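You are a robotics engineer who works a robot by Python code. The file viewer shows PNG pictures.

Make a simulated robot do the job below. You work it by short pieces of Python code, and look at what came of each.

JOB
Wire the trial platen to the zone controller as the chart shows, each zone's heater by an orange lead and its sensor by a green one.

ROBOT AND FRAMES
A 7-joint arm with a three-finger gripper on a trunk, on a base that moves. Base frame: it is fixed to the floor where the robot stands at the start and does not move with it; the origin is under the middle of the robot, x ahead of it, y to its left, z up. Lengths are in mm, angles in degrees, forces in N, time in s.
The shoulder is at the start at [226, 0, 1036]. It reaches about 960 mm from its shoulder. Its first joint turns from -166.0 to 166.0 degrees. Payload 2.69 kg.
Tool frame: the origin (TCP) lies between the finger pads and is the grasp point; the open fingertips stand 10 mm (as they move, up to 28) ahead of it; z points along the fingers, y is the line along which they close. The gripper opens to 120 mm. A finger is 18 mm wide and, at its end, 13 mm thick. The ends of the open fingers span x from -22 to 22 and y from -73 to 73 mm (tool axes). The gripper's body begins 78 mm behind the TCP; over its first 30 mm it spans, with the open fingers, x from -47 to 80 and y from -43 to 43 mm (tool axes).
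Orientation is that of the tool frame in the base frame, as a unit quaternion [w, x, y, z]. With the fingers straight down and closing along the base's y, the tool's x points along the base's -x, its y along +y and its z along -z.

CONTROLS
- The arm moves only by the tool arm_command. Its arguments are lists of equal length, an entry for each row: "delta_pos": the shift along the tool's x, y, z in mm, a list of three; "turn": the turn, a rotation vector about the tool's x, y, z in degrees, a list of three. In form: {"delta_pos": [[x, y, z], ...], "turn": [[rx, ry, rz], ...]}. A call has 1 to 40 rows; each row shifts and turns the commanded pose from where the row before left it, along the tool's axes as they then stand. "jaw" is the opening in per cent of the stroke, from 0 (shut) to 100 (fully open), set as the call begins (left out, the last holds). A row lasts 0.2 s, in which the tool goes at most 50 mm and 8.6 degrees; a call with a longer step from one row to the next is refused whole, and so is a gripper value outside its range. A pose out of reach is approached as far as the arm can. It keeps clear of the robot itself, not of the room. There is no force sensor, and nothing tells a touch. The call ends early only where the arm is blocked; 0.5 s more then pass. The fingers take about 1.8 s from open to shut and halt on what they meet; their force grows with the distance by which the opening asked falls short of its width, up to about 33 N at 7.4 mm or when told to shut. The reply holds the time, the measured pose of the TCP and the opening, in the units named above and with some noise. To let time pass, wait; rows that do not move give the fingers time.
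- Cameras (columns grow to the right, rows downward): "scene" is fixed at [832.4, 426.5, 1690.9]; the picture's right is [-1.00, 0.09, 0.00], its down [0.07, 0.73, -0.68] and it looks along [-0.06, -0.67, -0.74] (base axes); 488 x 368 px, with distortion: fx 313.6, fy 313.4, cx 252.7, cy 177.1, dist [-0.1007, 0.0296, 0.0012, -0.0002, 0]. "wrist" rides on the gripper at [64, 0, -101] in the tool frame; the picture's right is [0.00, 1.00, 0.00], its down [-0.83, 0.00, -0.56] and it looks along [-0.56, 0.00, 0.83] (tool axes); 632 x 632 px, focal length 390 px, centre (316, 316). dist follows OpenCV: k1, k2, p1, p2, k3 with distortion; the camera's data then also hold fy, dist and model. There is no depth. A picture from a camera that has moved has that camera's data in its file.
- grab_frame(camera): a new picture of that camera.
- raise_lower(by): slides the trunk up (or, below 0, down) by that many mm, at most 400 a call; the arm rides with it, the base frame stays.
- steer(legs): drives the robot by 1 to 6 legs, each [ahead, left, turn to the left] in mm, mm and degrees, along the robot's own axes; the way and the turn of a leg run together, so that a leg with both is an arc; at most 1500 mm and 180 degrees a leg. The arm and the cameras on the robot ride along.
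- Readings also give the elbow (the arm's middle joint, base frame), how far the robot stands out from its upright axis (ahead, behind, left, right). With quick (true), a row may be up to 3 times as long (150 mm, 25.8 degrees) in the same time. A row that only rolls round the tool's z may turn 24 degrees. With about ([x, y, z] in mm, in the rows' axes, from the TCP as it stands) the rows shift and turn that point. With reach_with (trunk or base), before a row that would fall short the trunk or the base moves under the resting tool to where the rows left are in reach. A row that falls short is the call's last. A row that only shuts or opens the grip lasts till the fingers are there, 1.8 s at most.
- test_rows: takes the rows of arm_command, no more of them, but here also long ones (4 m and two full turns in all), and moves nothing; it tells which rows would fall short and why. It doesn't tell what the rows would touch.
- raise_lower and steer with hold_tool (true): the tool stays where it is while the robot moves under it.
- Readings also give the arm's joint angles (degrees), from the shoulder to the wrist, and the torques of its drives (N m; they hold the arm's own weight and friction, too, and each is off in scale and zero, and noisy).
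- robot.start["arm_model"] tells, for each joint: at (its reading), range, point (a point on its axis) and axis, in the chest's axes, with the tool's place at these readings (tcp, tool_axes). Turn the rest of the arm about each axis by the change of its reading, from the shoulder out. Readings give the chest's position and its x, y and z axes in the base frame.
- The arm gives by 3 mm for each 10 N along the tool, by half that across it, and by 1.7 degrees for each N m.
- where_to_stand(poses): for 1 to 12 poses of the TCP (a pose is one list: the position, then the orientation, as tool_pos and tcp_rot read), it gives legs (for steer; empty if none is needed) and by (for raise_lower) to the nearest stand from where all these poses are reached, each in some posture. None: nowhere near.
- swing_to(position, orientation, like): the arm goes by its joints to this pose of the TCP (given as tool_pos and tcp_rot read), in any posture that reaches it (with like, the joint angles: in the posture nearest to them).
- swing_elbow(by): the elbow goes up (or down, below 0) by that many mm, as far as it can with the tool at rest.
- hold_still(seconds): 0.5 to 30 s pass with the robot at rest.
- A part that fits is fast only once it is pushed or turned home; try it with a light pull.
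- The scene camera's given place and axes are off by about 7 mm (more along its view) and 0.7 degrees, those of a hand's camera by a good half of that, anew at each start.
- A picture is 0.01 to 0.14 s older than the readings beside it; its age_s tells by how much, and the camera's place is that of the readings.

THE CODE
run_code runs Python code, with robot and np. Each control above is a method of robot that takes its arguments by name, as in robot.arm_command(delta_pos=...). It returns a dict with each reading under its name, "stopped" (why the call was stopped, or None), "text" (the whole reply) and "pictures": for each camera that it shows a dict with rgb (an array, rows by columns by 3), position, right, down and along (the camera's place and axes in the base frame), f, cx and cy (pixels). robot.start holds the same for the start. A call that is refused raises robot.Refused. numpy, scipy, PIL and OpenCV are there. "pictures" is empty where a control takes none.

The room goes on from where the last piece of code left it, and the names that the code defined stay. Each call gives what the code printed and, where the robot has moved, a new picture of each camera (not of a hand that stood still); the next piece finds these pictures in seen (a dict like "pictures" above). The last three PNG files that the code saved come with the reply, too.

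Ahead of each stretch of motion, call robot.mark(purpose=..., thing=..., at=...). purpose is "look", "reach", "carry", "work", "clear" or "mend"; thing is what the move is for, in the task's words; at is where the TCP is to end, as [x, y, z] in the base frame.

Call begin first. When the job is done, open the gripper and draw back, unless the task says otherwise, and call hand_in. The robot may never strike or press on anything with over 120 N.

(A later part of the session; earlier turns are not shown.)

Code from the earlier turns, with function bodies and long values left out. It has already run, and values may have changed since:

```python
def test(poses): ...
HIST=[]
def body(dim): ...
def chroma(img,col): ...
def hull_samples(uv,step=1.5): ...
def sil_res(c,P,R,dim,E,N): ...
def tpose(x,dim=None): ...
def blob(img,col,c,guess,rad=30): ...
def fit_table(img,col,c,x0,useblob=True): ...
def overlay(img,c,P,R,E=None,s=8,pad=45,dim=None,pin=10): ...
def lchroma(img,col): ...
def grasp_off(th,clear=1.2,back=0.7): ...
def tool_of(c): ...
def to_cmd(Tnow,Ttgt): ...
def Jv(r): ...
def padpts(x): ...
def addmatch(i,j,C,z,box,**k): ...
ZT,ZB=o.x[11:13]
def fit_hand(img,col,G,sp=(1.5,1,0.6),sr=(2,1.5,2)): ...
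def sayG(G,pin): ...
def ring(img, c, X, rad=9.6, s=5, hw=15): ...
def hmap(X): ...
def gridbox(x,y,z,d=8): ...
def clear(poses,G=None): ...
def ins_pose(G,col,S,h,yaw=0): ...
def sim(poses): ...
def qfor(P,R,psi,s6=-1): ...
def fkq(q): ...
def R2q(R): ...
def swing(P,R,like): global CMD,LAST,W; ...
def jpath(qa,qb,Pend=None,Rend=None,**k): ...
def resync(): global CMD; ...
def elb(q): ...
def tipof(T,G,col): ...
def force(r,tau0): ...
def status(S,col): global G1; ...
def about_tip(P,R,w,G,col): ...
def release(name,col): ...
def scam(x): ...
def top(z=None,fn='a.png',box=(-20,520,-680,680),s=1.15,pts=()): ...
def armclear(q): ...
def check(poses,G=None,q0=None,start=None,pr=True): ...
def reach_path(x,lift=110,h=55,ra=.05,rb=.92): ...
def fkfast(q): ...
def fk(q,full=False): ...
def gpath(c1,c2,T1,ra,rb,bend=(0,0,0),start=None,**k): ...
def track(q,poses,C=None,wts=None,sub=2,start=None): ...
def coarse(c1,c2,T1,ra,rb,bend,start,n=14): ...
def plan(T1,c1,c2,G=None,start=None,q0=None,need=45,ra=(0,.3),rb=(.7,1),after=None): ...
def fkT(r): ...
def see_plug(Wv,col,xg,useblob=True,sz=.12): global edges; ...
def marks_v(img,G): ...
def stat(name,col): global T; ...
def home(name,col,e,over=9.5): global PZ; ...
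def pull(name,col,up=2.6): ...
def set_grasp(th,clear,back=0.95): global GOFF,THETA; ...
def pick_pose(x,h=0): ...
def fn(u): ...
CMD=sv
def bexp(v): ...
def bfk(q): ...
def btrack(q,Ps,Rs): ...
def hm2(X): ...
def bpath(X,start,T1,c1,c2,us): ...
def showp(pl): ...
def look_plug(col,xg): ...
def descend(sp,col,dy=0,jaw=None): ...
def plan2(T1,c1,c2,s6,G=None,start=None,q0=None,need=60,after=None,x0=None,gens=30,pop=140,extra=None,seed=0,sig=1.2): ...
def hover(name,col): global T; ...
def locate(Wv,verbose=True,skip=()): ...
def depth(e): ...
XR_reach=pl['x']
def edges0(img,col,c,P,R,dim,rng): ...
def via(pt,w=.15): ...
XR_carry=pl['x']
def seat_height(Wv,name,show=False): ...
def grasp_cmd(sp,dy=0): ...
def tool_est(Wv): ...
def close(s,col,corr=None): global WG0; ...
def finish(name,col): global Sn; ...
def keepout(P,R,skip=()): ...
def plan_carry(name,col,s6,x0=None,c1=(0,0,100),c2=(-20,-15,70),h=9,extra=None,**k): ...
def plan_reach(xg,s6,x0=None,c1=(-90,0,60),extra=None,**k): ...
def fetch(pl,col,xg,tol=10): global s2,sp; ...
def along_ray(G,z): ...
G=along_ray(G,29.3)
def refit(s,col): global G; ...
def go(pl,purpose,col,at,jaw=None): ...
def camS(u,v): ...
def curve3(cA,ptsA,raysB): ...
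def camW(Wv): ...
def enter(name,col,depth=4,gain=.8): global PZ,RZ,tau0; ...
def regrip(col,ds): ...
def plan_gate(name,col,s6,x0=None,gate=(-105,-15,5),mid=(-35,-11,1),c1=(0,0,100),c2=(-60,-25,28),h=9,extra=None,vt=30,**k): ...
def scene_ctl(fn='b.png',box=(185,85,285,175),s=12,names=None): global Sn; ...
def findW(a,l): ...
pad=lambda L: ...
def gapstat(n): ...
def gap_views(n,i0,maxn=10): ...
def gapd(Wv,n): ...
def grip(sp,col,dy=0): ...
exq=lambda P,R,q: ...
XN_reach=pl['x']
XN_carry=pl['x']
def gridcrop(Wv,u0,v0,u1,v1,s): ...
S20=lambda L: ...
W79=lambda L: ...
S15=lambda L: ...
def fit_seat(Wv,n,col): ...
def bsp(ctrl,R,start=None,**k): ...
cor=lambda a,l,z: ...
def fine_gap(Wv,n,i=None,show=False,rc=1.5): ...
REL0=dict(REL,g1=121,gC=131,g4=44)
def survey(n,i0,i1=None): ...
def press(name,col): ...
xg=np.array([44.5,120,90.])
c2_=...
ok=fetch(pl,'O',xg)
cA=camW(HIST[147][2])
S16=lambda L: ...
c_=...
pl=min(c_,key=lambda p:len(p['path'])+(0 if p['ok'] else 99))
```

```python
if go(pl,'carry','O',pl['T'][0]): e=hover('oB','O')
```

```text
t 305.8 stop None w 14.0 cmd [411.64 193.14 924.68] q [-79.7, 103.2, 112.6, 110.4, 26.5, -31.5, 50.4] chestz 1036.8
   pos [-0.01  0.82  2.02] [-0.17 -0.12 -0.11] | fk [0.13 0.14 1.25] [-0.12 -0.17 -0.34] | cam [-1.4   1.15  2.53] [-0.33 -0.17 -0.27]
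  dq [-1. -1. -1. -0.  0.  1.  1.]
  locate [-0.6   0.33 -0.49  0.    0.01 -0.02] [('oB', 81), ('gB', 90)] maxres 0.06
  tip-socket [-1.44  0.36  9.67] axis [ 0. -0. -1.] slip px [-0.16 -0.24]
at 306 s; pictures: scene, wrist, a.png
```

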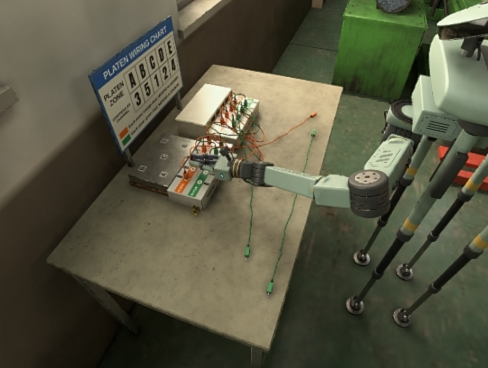

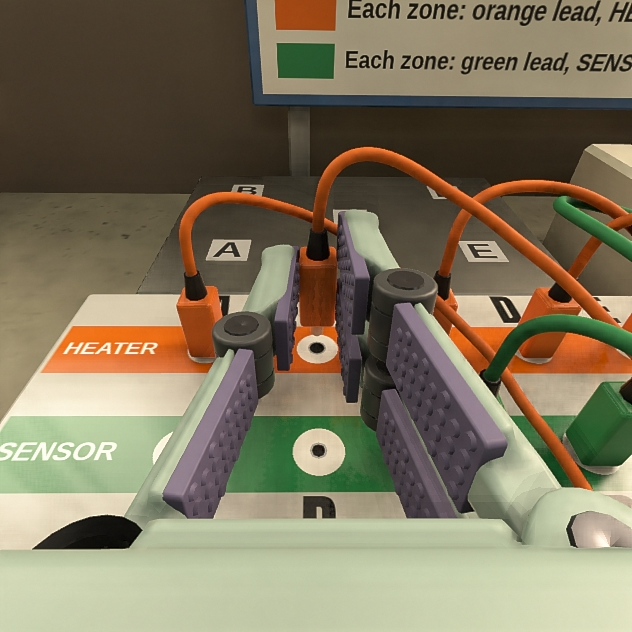

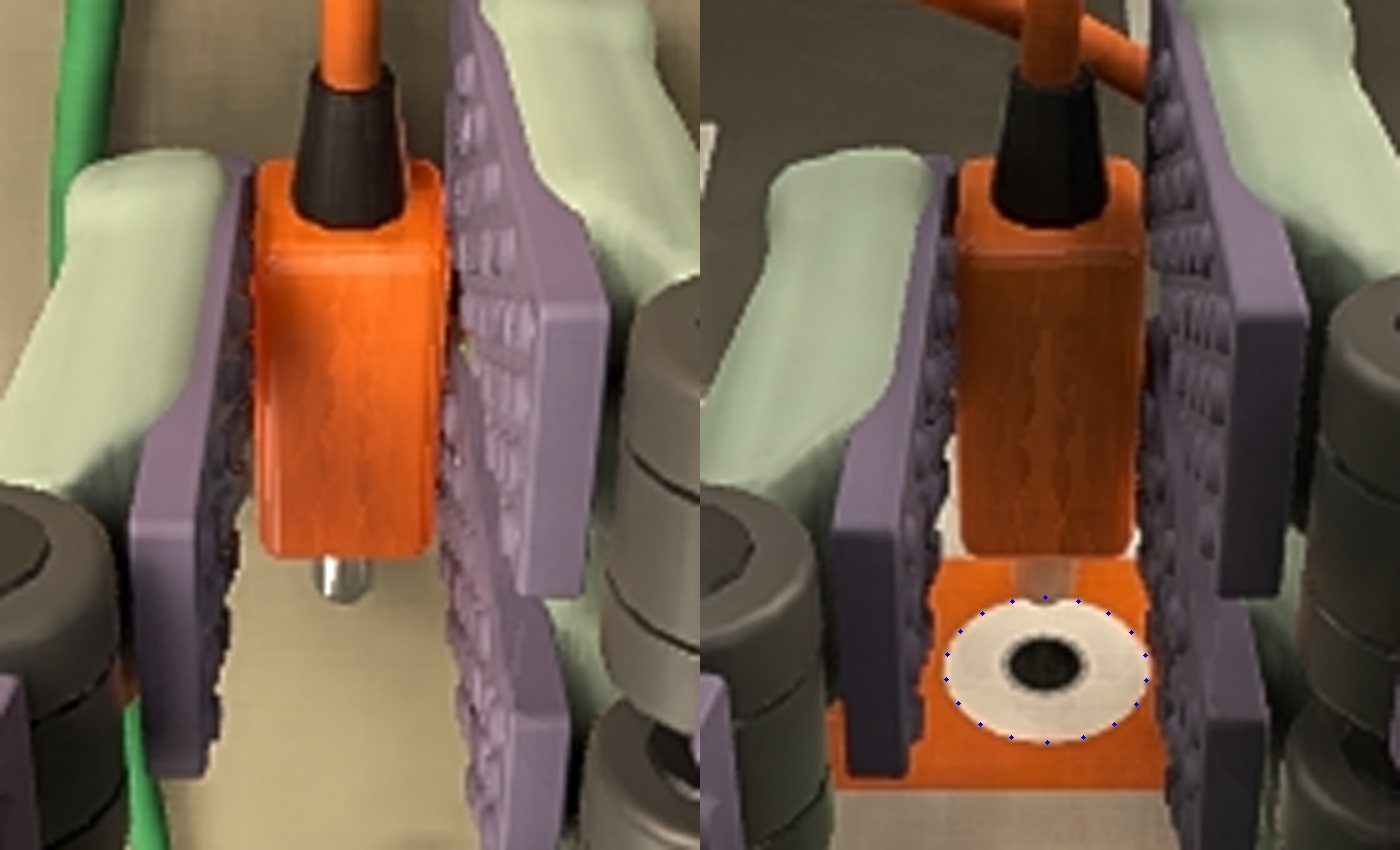

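```python
finish('oB','O');REL0['oB']=len(HIST)-1
for n in ('oB','oA','gD','gC'):
    o=fine_gap(W,n);print(n,o and o[:4])
print(survey('gD',150))
```

```text
tip-socket [ 0.4   0.06 -1.89] rings 3 F [2.7  0.58 2.33] slip px [-0.17  0.52] axis [ 0.01  0.   -1.  ]
  tip-socket [  0.37   0.2  -10.22] rings 2 F [ 3.57  0.77 16.02] slip px [-0.15 -0.21] axis [ 0.    0.01 -1.  ]
  depth -9.91 gap 0.65 corner 1.20
  tip-socket [ 0.13  0.03 -9.77] rings 2 F [ 9.36  0.78 -5.49] slip px [-0.16 -0.25] axis [-0.  0. -1.]
HOLDS depth -9.66
t 310.5 stop None w 21.3 cmd [357.87 192.76 935.08] q [-87.8, 106.7, 112.1, 120.3, 27.1, -33.5, 49.9] chestz 1036.6
   pos [-2.63  3.42  1.22] [-0.18  0.1  -0.04] | fk [-2.5   2.73  1.16] [-0.2   0.06  0.11] | cam [-4.07  2.55  2.42] [-0.37  0.    0.28]
gap [0.7  0.57]
oB (np.float64(0.6617182568662586), [0.6613985133565238, nan], array([27, 13,  0]), 0.1999999994404939)
oA None
gD (np.float64(0.8729604342123178), [0.9214250135509485, 0.8046758003606466], array([15, 13, 13]), 0.2600582162881353)
gC None
[(182, np.float64(0.87), [0.92, 0.8])]
at 311 s; pictures: scene, wrist, a.png, c.png, b.png
```

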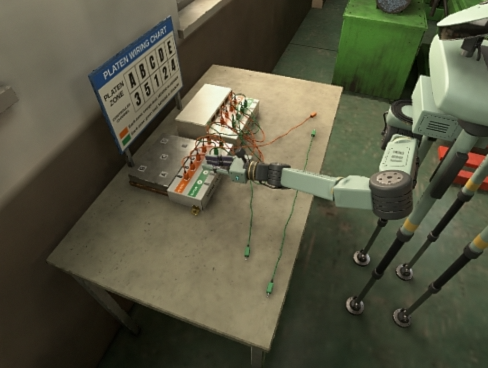

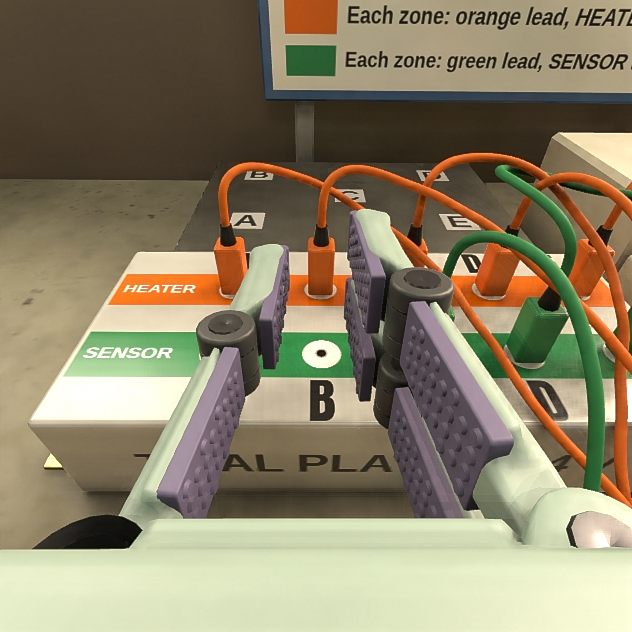

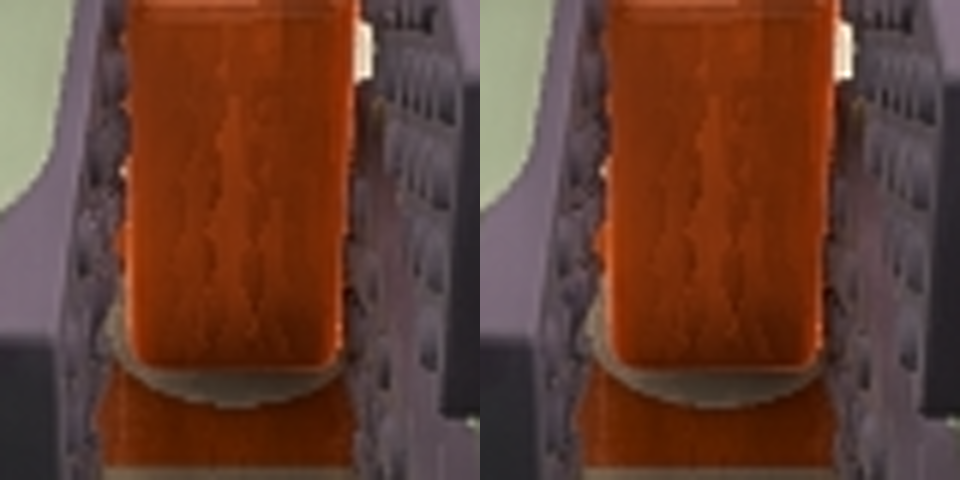

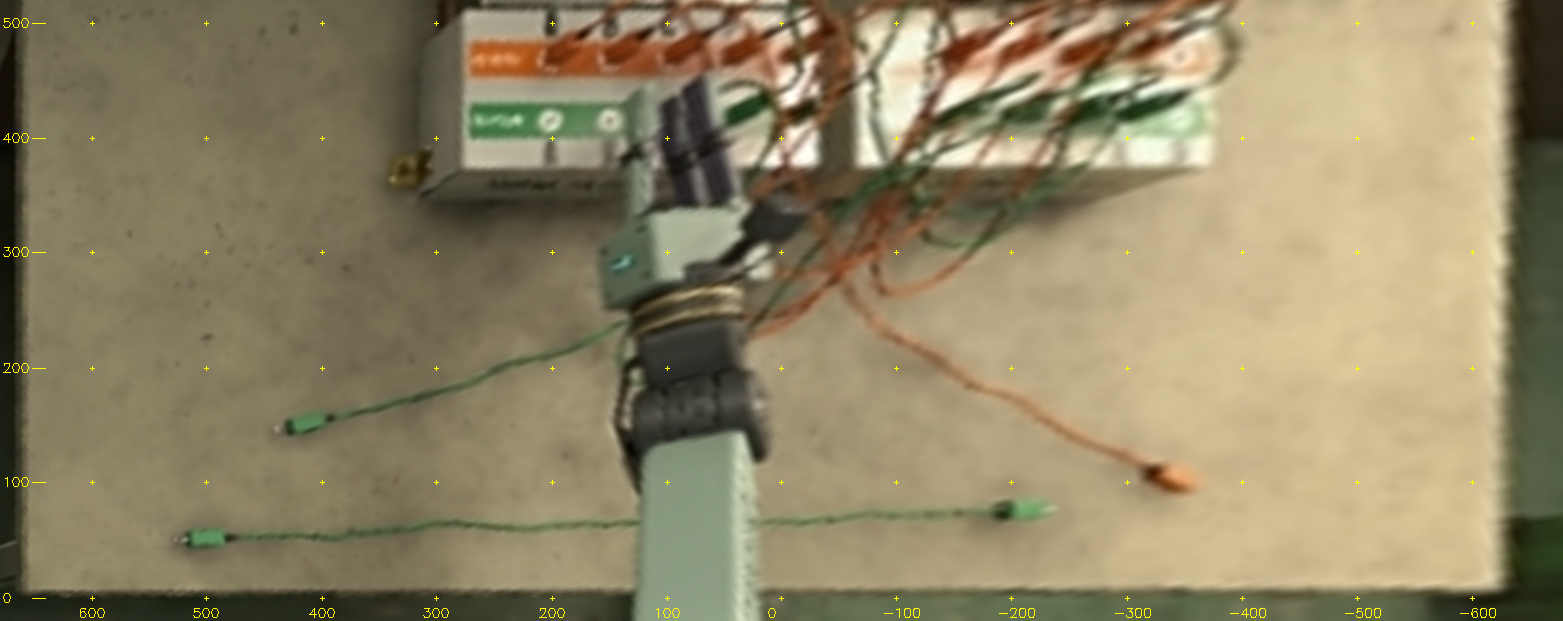

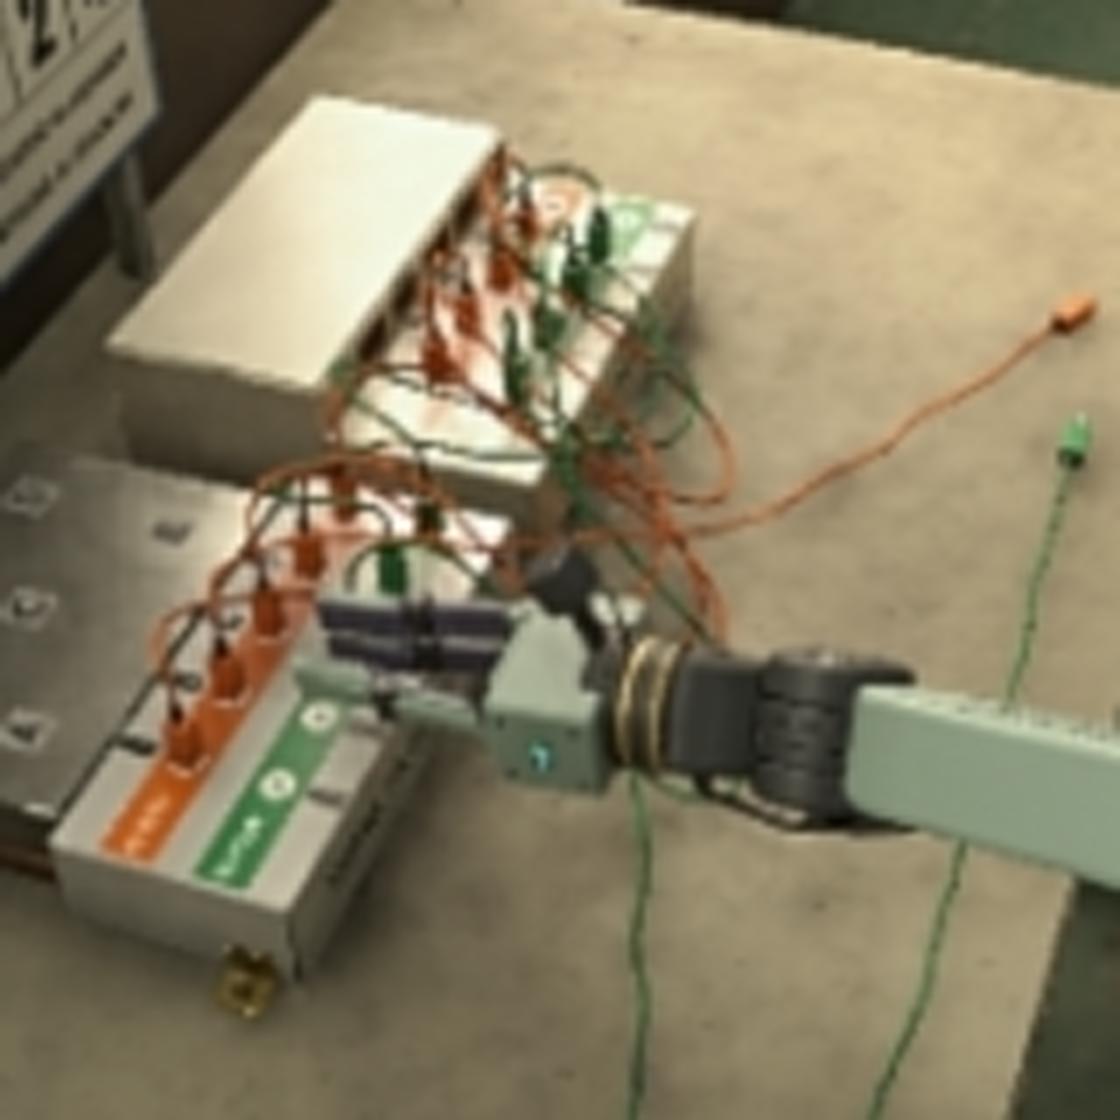

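```python
set_grasp(12,2.3,2.0);xg=np.array([105,-337,-110.])
pl=plan_reach(xg,-1,XR_reach,extra=lambda P,R,q:.2*np.clip(np.where(P[...,1]<150,P[...,0],0).max(1)-295,0,None));showp(pl);print(pl['ok'])
```

```text
grasp 12 [-8.36  0.   29.95]
cost 24.9 [-0.9 -0.9  0.7  1.4 -1.6 -1.8  0.6 -0.1 -0.5  1.7  0.7  0.2 -0.4]
rows 19 hand [35, 41, 44, 94, 96, 93, 88, 83, 79, 76, 75, 75, 76, 77, 79, 77, 71, 60, 52] arm 69 margin 8 minq6 35 maxstep 12 end [ -23.   92.   76.  116. -101.  -90.   15.] elbz 1057
robust [(1, -1, 69), (1, 3, 69), (1, 4, 69)] nv [ 0.18  0.42  0.31  0.    0.35 -0.21 -0.73]
[[ -88  108  112  122   26  -35   50  350  192  940    1   -7]
 [ -88  112  113  127   18  -43   52  333  185  946    6   -8]
 [ -85  115  112  133    7  -55   53  319  172  948   13   -9]
 [ -81  116  110  136   -4  -66   53  307  158  948   20  -11]
 [ -76  116  108  138  -15  -77   52  295  140  947   26  -14]
 [ -71  115  104  139  -26  -86   51  282  118  945   32  -18]
 [ -66  114   99  139  -38  -94   48  267   89  943   37  -24]
 [ -61  112   94  138  -49  -99   46  250   53  940   39  -31]
 [ -57  110   89  137  -60 -102   44  234   15  937   40  -39]
 [ -53  108   84  135  -70 -104   44  219  -23  934   40  -47]
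 [ -49  106   81  132  -78 -105   43  204  -62  932   40  -55]
 [ -44  104   79  129  -86 -105   42  189 -101  931   41  -63]
 [ -39  102   77  125  -93 -105   39  175 -140  930   43  -71]
 [ -35  100   76  121  -98 -104   35  161 -179  929   45  -79]
 [ -31   98   75  118 -102 -102   31  147 -218  927   41  -86]
 [ -28   96   74  117 -104  -98   25  134 -256  925 -108  -86]
 [ -26   93   74  116 -104  -93   19  120 -295  921 -111  -80]
 [ -23   92   75  116 -102  -91   15  111 -320  911 -110  -78]
 [ -23   92   76  116 -101  -90   15  110 -323  903 -110  -78]]
True
at 311 s; pictures: none, as the robot has not moved
```

```python
ok=fetch(pl,'O',xg);print(ok);scene_ctl('b.png',(220,88,275,148),20)
```

```text
t 314.7 stop None w 21.3 cmd [ 109.93 -323.47  902.63] q [-23.4, 94.3, 77.3, 116.7, -102.8, -87.9, 15.3] chestz 1036.5
   pos [-2.08  1.94  0.77] [ 0.06  0.   -0.06] | fk [-2.54  1.69  2.64] [ 0.14 -0.05 -0.14] | cam [-3.08  3.39  2.51] [ 0.12 -0.03  0.07]
  dq [-1.  2.  1.  0. -2.  2.  0.]
  plug at [ 102.81 -340.44 -115.65] free dz [-0.2, -0.9] n 50 rms [0.31, 0.23] in tool [-2.91  2.36 81.42] yaw -5.6
t 316.0 stop None w 21.3 cmd [ 111.57 -329.85  851.14] q [-22.5, 90.3, 82.8, 116.1, -98.1, -85.1, 21.5] chestz 1036.1
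   pos [-1.76  0.86  2.56] [-0.05  0.26  0.19] | fk [-1.34  0.57  3.55] [0.07 0.22 0.13] | cam [-2.79  0.67  3.08] [-0.04  0.3   0.38]
  plug at [ 102.68 -340.41 -116.44] free dz [0.1, 0.8] n 129 rms [0.31, 0.38] in tool [-6.89 -1.39 30.53] yaw -1.1
  off [ 1.47 -1.39  0.58] [-0.32, 13.48, -10.67, -0.32, -0.1, 0.54, -0.03] [-613.0, 0.0]
  plug at [ 102.96 -339.91 -116.49] free dz [-0.4, 0.5] n 125 rms [0.24, 0.48] in tool [-7.77 -0.58 30.85] yaw -1.2
  width 13.7 dx [ 0.54 -0.02 -0.09  0.27 -0.   -0.03] sd 0.29
  plug [-8.28 -0.02 31.05] pitch 12.26 yaw -0.03 roll -0.27 tip [-32.71  -0.03  36.36]
  back 2.2
True
at 318 s; pictures: scene, wrist, a.png, b.png
```

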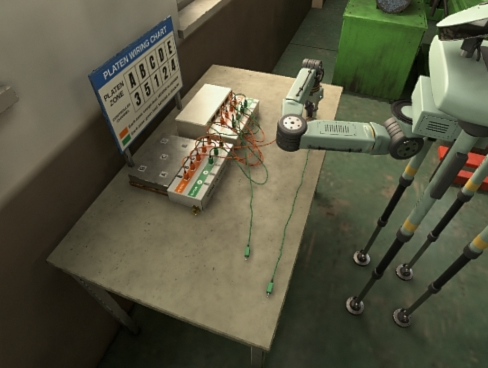

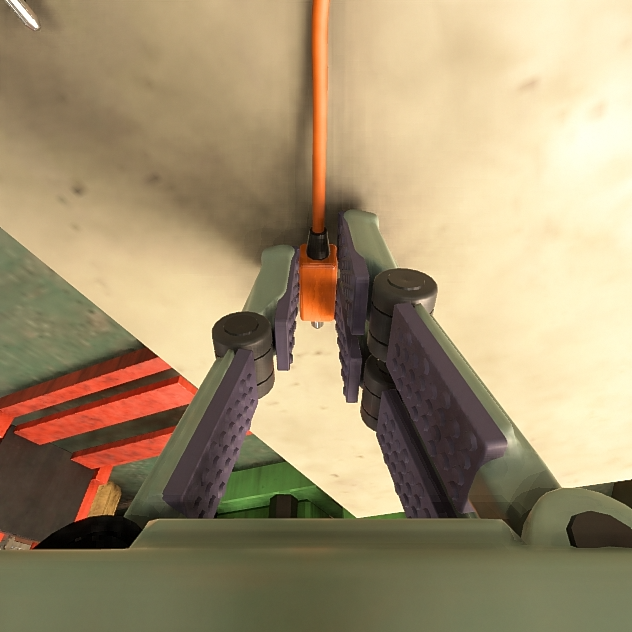

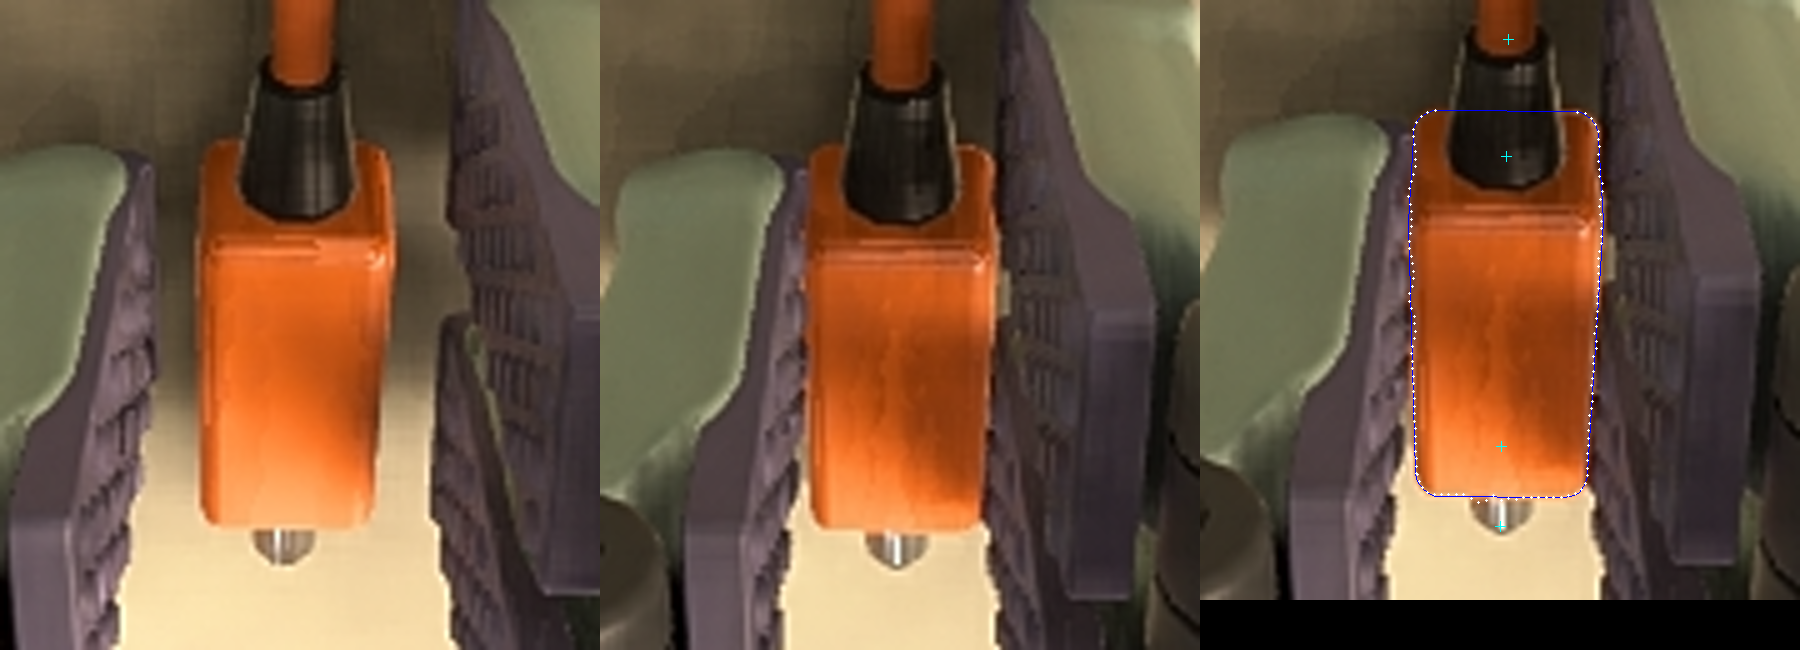

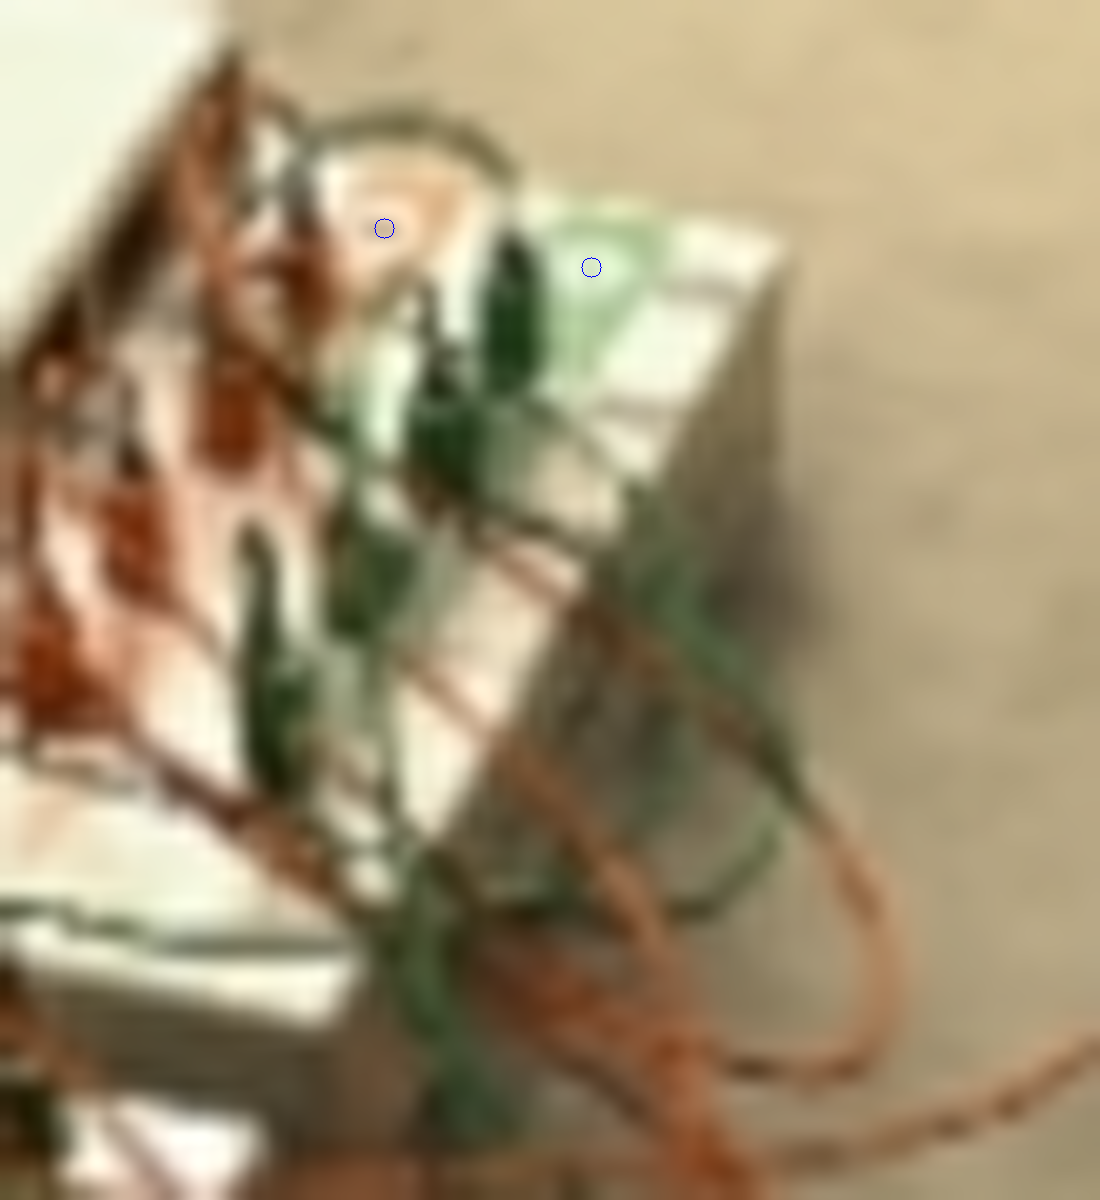

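```python
pl=plan_carry('o5','O',-1,x0=XR_carry,c2=(-80,-5,50),need=45);showp(pl);print(pl['ok'])
print([int(np.linalg.norm(p[0]+p[1]@(G[0]-27*G[1][:,0])-[370,85,ZB+30])) for p in [CMD]+pl['path']])
```

```text
cost 18.4 [-0.9 -1.   2.7  0.7  1.4 -1.5  1.2  0.2 -0.5 -0.5 -0.3  0.6  0. ]
rows 16 hand [6, 27, 46, 61, 74, 87, 99, 107, 96, 57, 46, 41, 35, 25, 10, 5] arm 78 margin 12 minq6 79 maxstep 10 end [-18. 108. 113. 109. -20. -79.  64.] elbz 1136
robust [(1, 13, 77), (1, 15, 77), (1, 8, 77)] nv [-0.08  0.59  0.37 -0.   -0.38  0.59  0.08]
keepout 22
[[ -23   91   82  116  -98  -86   22  113 -328  860 -115  -78]
 [ -22   94   80  114  -99  -88   25  125 -325  884 -103  -81]
 [ -21   98   79  113  -98  -91   31  146 -319  905  -61  -84]
 [ -20  101   79  111  -95  -93   36  168 -314  922  -19  -81]
 [ -20  103   80  110  -92  -94   43  191 -308  937   -4  -76]
 [ -20  106   80  110  -88  -94   50  217 -302  952    2  -70]
 [ -21  108   81  109  -83  -93   57  247 -295  964    3  -64]
 [ -22  109   83  108  -78  -91   64  279 -288  975    4  -58]
 [ -22  110   85  108  -72  -88   68  309 -282  981    3  -51]
 [ -23  111   89  109  -64  -85   70  333 -277  980    3  -44]
 [ -23  112   93  110  -56  -83   70  349 -275  976    3  -37]
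 [ -22  112   97  112  -47  -81   69  362 -273  970    3  -30]
 [ -22  112  102  113  -37  -81   67  374 -272  962    2  -23]
 [ -20  111  108  113  -27  -81   65  386 -272  950    1  -16]
 [ -19  109  113  111  -20  -80   64  403 -271  933    0  -12]
 [ -18  108  113  109  -20  -79   64  411 -271  928    0  -12]]
True
[483, 480, 465, 446, 429, 413, 398, 384, 373, 365, 361, 360, 360, 361, 362, 363, 363]
at 318 s; pictures: none, as the robot has not moved
```

```python
if go(pl,'carry','O',pl['T'][0]): e=hover('o5','O')
```

```text
t 321.2 stop None w 13.7 cmd [ 411.08 -270.89  927.67] q [-19.9, 105.4, 110.3, 109.6, -17.9, -80.6, 67.3] chestz 1036.7
   pos [-2.29  0.13  1.43] [-0.13  0.    0.04] | fk [-2.12 -0.18  2.58] [-0.12 -0.1  -0.15] | cam [-3.06  1.14  2.59] [-0.34  0.04 -0.08]
  dq [-2. -3. -3.  1.  2. -1.  3.]
  locate [ 0.3  -0.04 -0.   -0.    0.   -0.02] [('o5', 76), ('g5', 90)] maxres 0.07
  tip-socket [-2.67 -0.13 10.24] axis [ 0. -0. -1.] slip px [-0.2  -1.43]
at 321 s; pictures: scene, wrist, a.png
```

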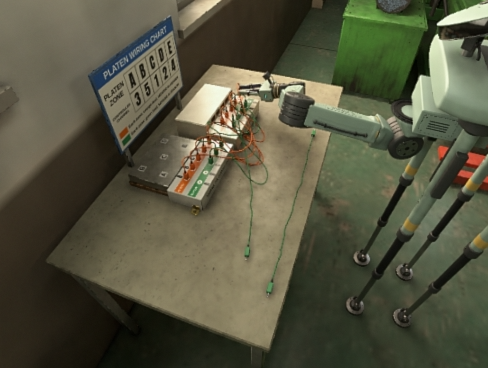

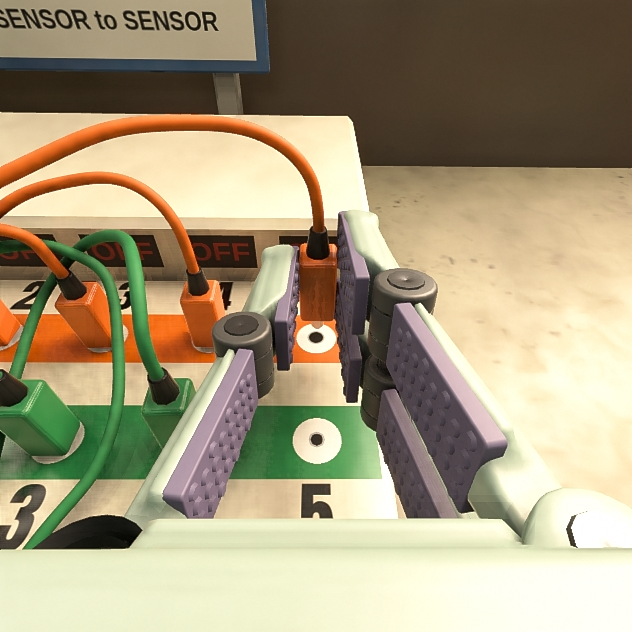

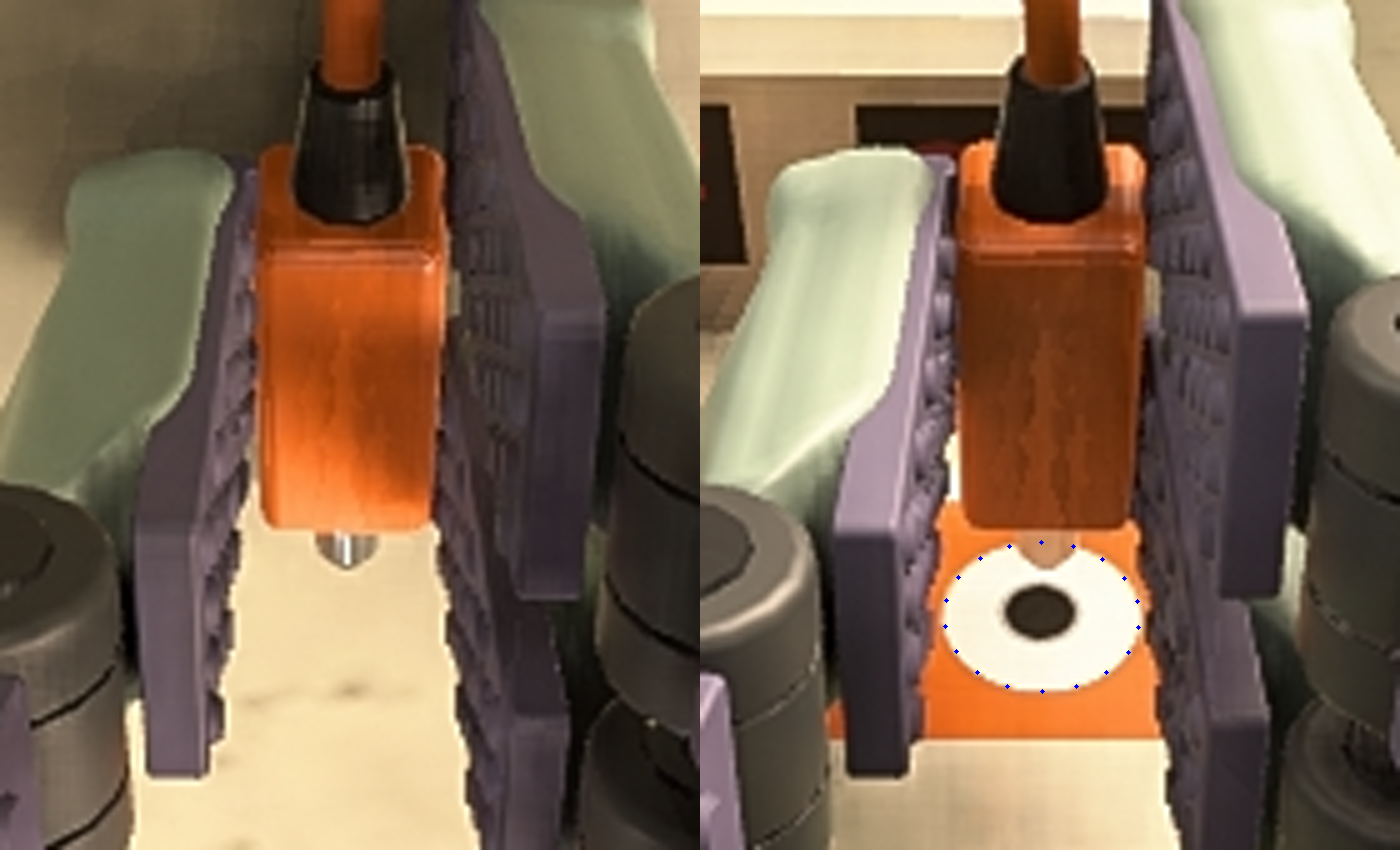

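```python
finish('o5','O');REL0['o5']=len(HIST)-1
for n in ('o5','o3','g3','g2'):
    o=fine_gap(W,n);print(n,o and o[:4])
```

```text
tip-socket [ 1.07  0.27 -2.81] rings 1 F [-1.09  0.21  3.17] slip px [-0.2  -1.18] axis [ 0.   -0.01 -1.  ]
  tip-socket [  0.61   0.21 -10.1 ] rings 1 F [-3.13  0.35 17.75] slip px [-0.21 -1.38] axis [ 0. -0. -1.]
  depth -9.58 gap 0.32 corner 2.06
  tip-socket [ 0.18  0.24 -9.91] rings 1 F [ 2.38 -0.95 -1.45] slip px [-0.19 -1.38] axis [-0. -0. -1.]
HOLDS depth -9.76
t 325.8 stop None w 21.1 cmd [ 358.24 -270.88  937.44] q [-20.9, 107.8, 108.8, 118.8, -20.0, -88.0, 65.3] chestz 1036.7
   pos [-1.59  1.2   2.66] [-0.12 -0.15  0.02] | fk [-1.52  1.44  3.48] [-0.12 -0.17  0.02] | cam [-3.2   2.48  4.56] [-0.27 -0.09  0.02]
gap [0.57 0.58]
o5 (np.float64(0.5058269804659868), [0.5029678181804569, nan], array([27, 13,  0]), 0.1670075374543607)
o3 (np.float64(0.08549141547615935), [0.15475869491841182, -0.0609018898922124], array([18, 13, 13]), 0.9564561688759936)
g3 (np.float64(0.7694417416041962), [0.7186055757879266, 0.829951243106981], array([22, 13, 13]), 0.19477224551175018)
g2 (np.float64(0.6349934583579327), [0.6874638445197869, 0.5581089566960147], array([23, 13, 10]), 0.39597508206013293)
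at 326 s; pictures: scene, wrist, a.png, c.png, b.png
```

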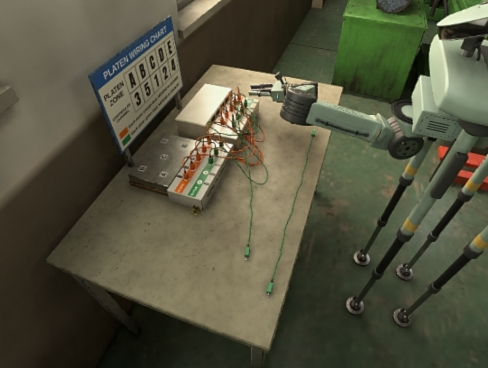

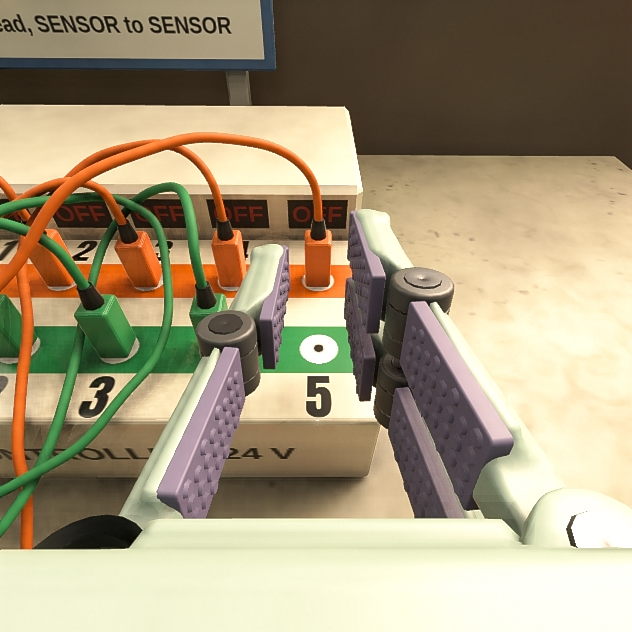

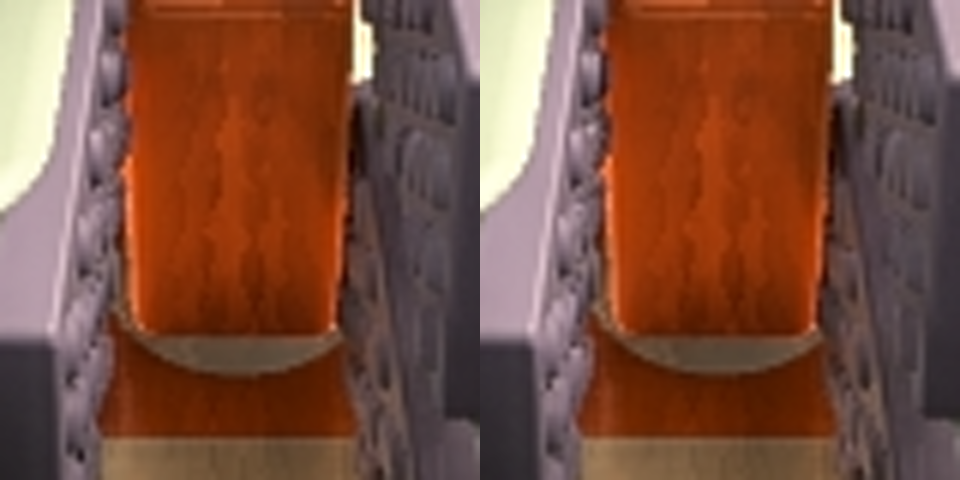

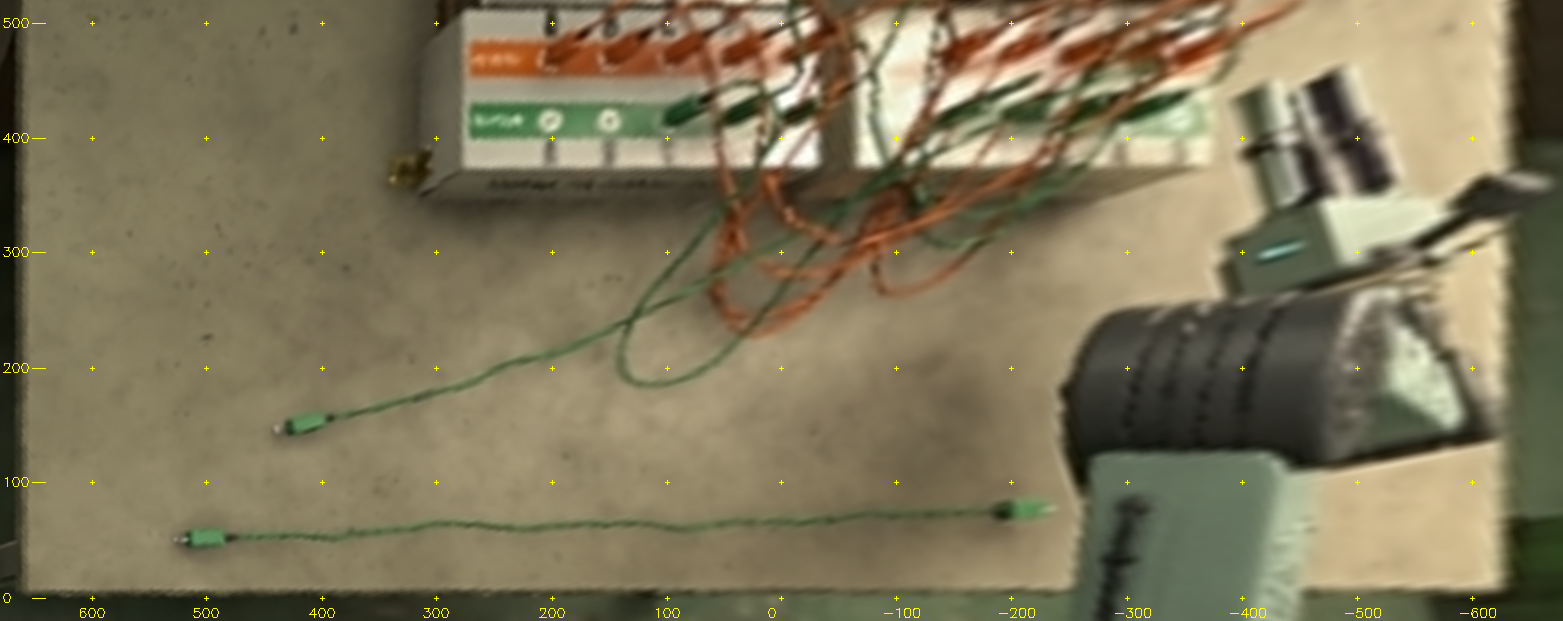

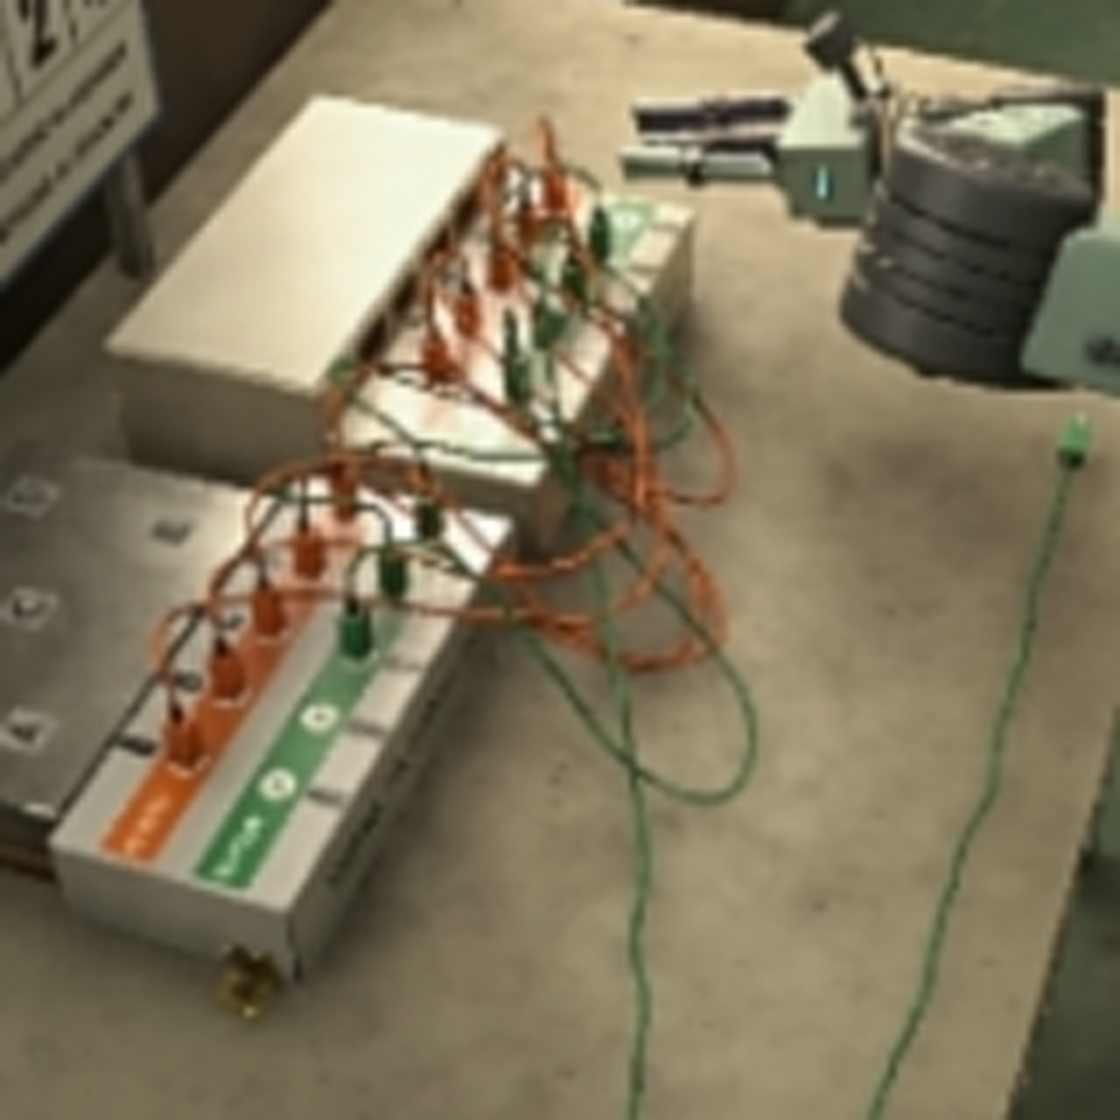

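```python
set_grasp(12,2.3,2.0);xg=np.array([77,-209,-87.])
pl=plan_reach(xg,-1,XR_reach,c1=(-90,0,50));showp(pl);print(pl['ok'])
```

```text
grasp 12 [-8.36  0.   29.95]
cost 22.8 [-1.  -0.7  1.   1.2 -0.7 -1.4  1.2 -0.2  0.7 -0.6 -0.1 -0.1 -0.6]
rows 19 hand [35, 40, 101, 100, 98, 97, 96, 95, 94, 94, 93, 93, 92, 91, 88, 83, 76, 61, 52] arm 93 margin 11 minq6 84 maxstep 9 end [ -46.   91.   72.  136. -103.  -89.   -4.] elbz 1056
robust [(1, 3, 56), (1, 10, 92), (1, 9, 92)] nv [ 0.2   0.56  0.41 -0.   -0.33  0.2  -0.56]
[[ -21  108  108  120  -21  -89   65  350 -270  942    0  -13]
 [ -24  109  104  124  -26  -89   65  329 -264  949   -1  -17]
 [ -28  109   98  127  -34  -87   66  311 -256  953   -2  -24]
 [ -31  108   92  128  -43  -85   67  296 -247  955   -3  -30]
 [ -34  107   88  128  -52  -84   67  281 -239  955   -4  -37]
 [ -36  106   84  128  -60  -85   67  265 -231  955   -4  -44]
 [ -37  104   80  127  -67  -87   65  249 -222  955   -5  -50]
 [ -38  103   78  127  -74  -89   62  233 -215  954   -4  -56]
 [ -38  102   76  126  -79  -92   57  216 -208  952   -4  -61]
 [ -38  102   74  126  -84  -94   51  199 -203  951   -3  -65]
 [ -39  101   73  127  -88  -95   44  183 -198  949   -4  -69]
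 [ -39  100   72  127  -92  -96   37  168 -195  947   -5  -73]
 [ -40   99   71  128  -95  -97   30  152 -193  945  -10  -76]
 [ -41   98   70  128  -98  -96   23  137 -192  942  -20  -79]
 [ -42   97   70  130 -101  -95   15  122 -191  938  -37  -81]
 [ -43   96   69  131 -103  -94    8  108 -191  934  -59  -81]
 [ -45   94   70  133 -105  -92    1   92 -192  926  -79  -79]
 [ -46   92   71  135 -104  -90   -4   78 -194  912  -87  -78]
 [ -46   91   72  136 -103  -89   -4   76 -195  903  -87  -78]]
True
at 326 s; pictures: none, as the robot has not moved
```

```python
ok=fetch(pl,'G',xg);print(ok)
if ok: pl=plan_carry('g5','G',-1,x0=XR_carry,c2=(-75,-5,40),need=42);showp(pl);print(pl['ok'])
```

```text
t 330.0 stop None w 21.1 cmd [  76.25 -194.62  902.63] q [-46.6, 91.7, 71.9, 136.3, -103.4, -89.1, -4.1] chestz 1035.1
   pos [-1.69  1.11  2.27] [-0.19 -0.2  -0.2 ] | fk [-0.96  0.23  3.68] [-0.07 -0.18 -0.24] | cam [-2.01  1.07  3.49] [-0.2  -0.17  0.09]
  dq [-0.  0. -1.  0. -1. -0.  0.]
  plug at [  76.23 -210.03  -87.64] free dz [1.4, -1.5] n 108 rms [0.2, 0.43] in tool [ 0.97  0.43 81.3 ] yaw -0.5
t 331.2 stop None w 21.1 cmd [  77.13 -196.47  850.53] q [-47.3, 87.8, 80.7, 138.4, -94.6, -85.8, -4.0] chestz 1039.6
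   pos [-2.12 -0.45  2.47] [-0.33 -0.38  0.28] | fk [-2.67  0.3   0.13] [-0.18 -0.26  0.16] | cam [-2.47  1.26  4.34] [-0.31 -0.26  0.37]
  plug at [  76.25 -210.42  -87.71] free dz [-0.4, 0.1] n 107 rms [0.35, 0.6] in tool [-8.18  0.76 30.97] yaw -0.5
  off [0.18 0.76 1.02] [-0.09, 10.96, -9.2, -0.27, 0.0, 0.5, -0.04] [-613.0, 0.0]
  width 13.8 dx [-0.16  0.07 -0.01  0.06  0.   -0.06] sd 0.29
  plug [-8.03  0.07 30.94] pitch 12.12 yaw -0.06 roll -0.06 tip [-36.38   0.04  37.03]
  back 1.9
True
cost 20.0 [-0.9 -0.4  1.   0.5  0.1 -1.3  1.3  0.3 -0.3 -0.6 -0.4  0.8  0.1]
rows 18 hand [6, 25, 38, 47, 55, 62, 70, 76, 81, 84, 85, 85, 85, 85, 54, 21, 13, 9] arm 81 margin 9 minq6 85 maxstep 9 end [-17. 113. 115. 118. -23. -85.  58.] elbz 1164
robust [(1, 9, 76), (1, 9, 80), (1, 6, 80)] nv [-0.11  0.65  0.26 -0.   -0.26  0.66  0.06]
keepout 29
[[ -47   89   79  137  -96  -87   -3   78 -197  860  -88  -78]
 [ -44   91   76  136  -98  -89    0   87 -197  880  -76  -80]
 [ -42   95   75  134  -98  -92    5  100 -199  896  -45  -82]
 [ -39   98   75  132  -96  -94   10  113 -201  907  -16  -80]
 [ -37  100   75  131  -94  -96   16  129 -204  917    0  -77]
 [ -35  102   76  130  -91  -97   22  145 -207  925    7  -73]
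 [ -34  104   77  128  -88  -97   29  164 -211  933   10  -68]
 [ -32  106   78  126  -84  -97   37  186 -217  941   11  -64]
 [ -31  107   80  124  -80  -96   44  210 -224  947   10  -59]
 [ -30  109   83  123  -74  -94   49  233 -232  951    9  -54]
 [ -28  110   86  123  -68  -92   53  253 -240  954    8  -48]
 [ -27  112   90  123  -61  -91   55  270 -246  954    7  -41]
 [ -25  113   94  124  -54  -89   56  285 -252  954    6  -35]
 [ -24  114   99  124  -46  -89   57  299 -258  952    4  -28]
 [ -22  115  104  124  -38  -88   57  314 -263  950    3  -22]
 [ -19  115  110  123  -29  -88   58  331 -268  945    1  -15]
 [ -18  114  114  119  -23  -86   58  353 -271  936    0  -12]
 [ -17  113  115  118  -23  -85   58  361 -271  931    0  -12]]
True
at 332 s; pictures: scene, wrist, a.png
```

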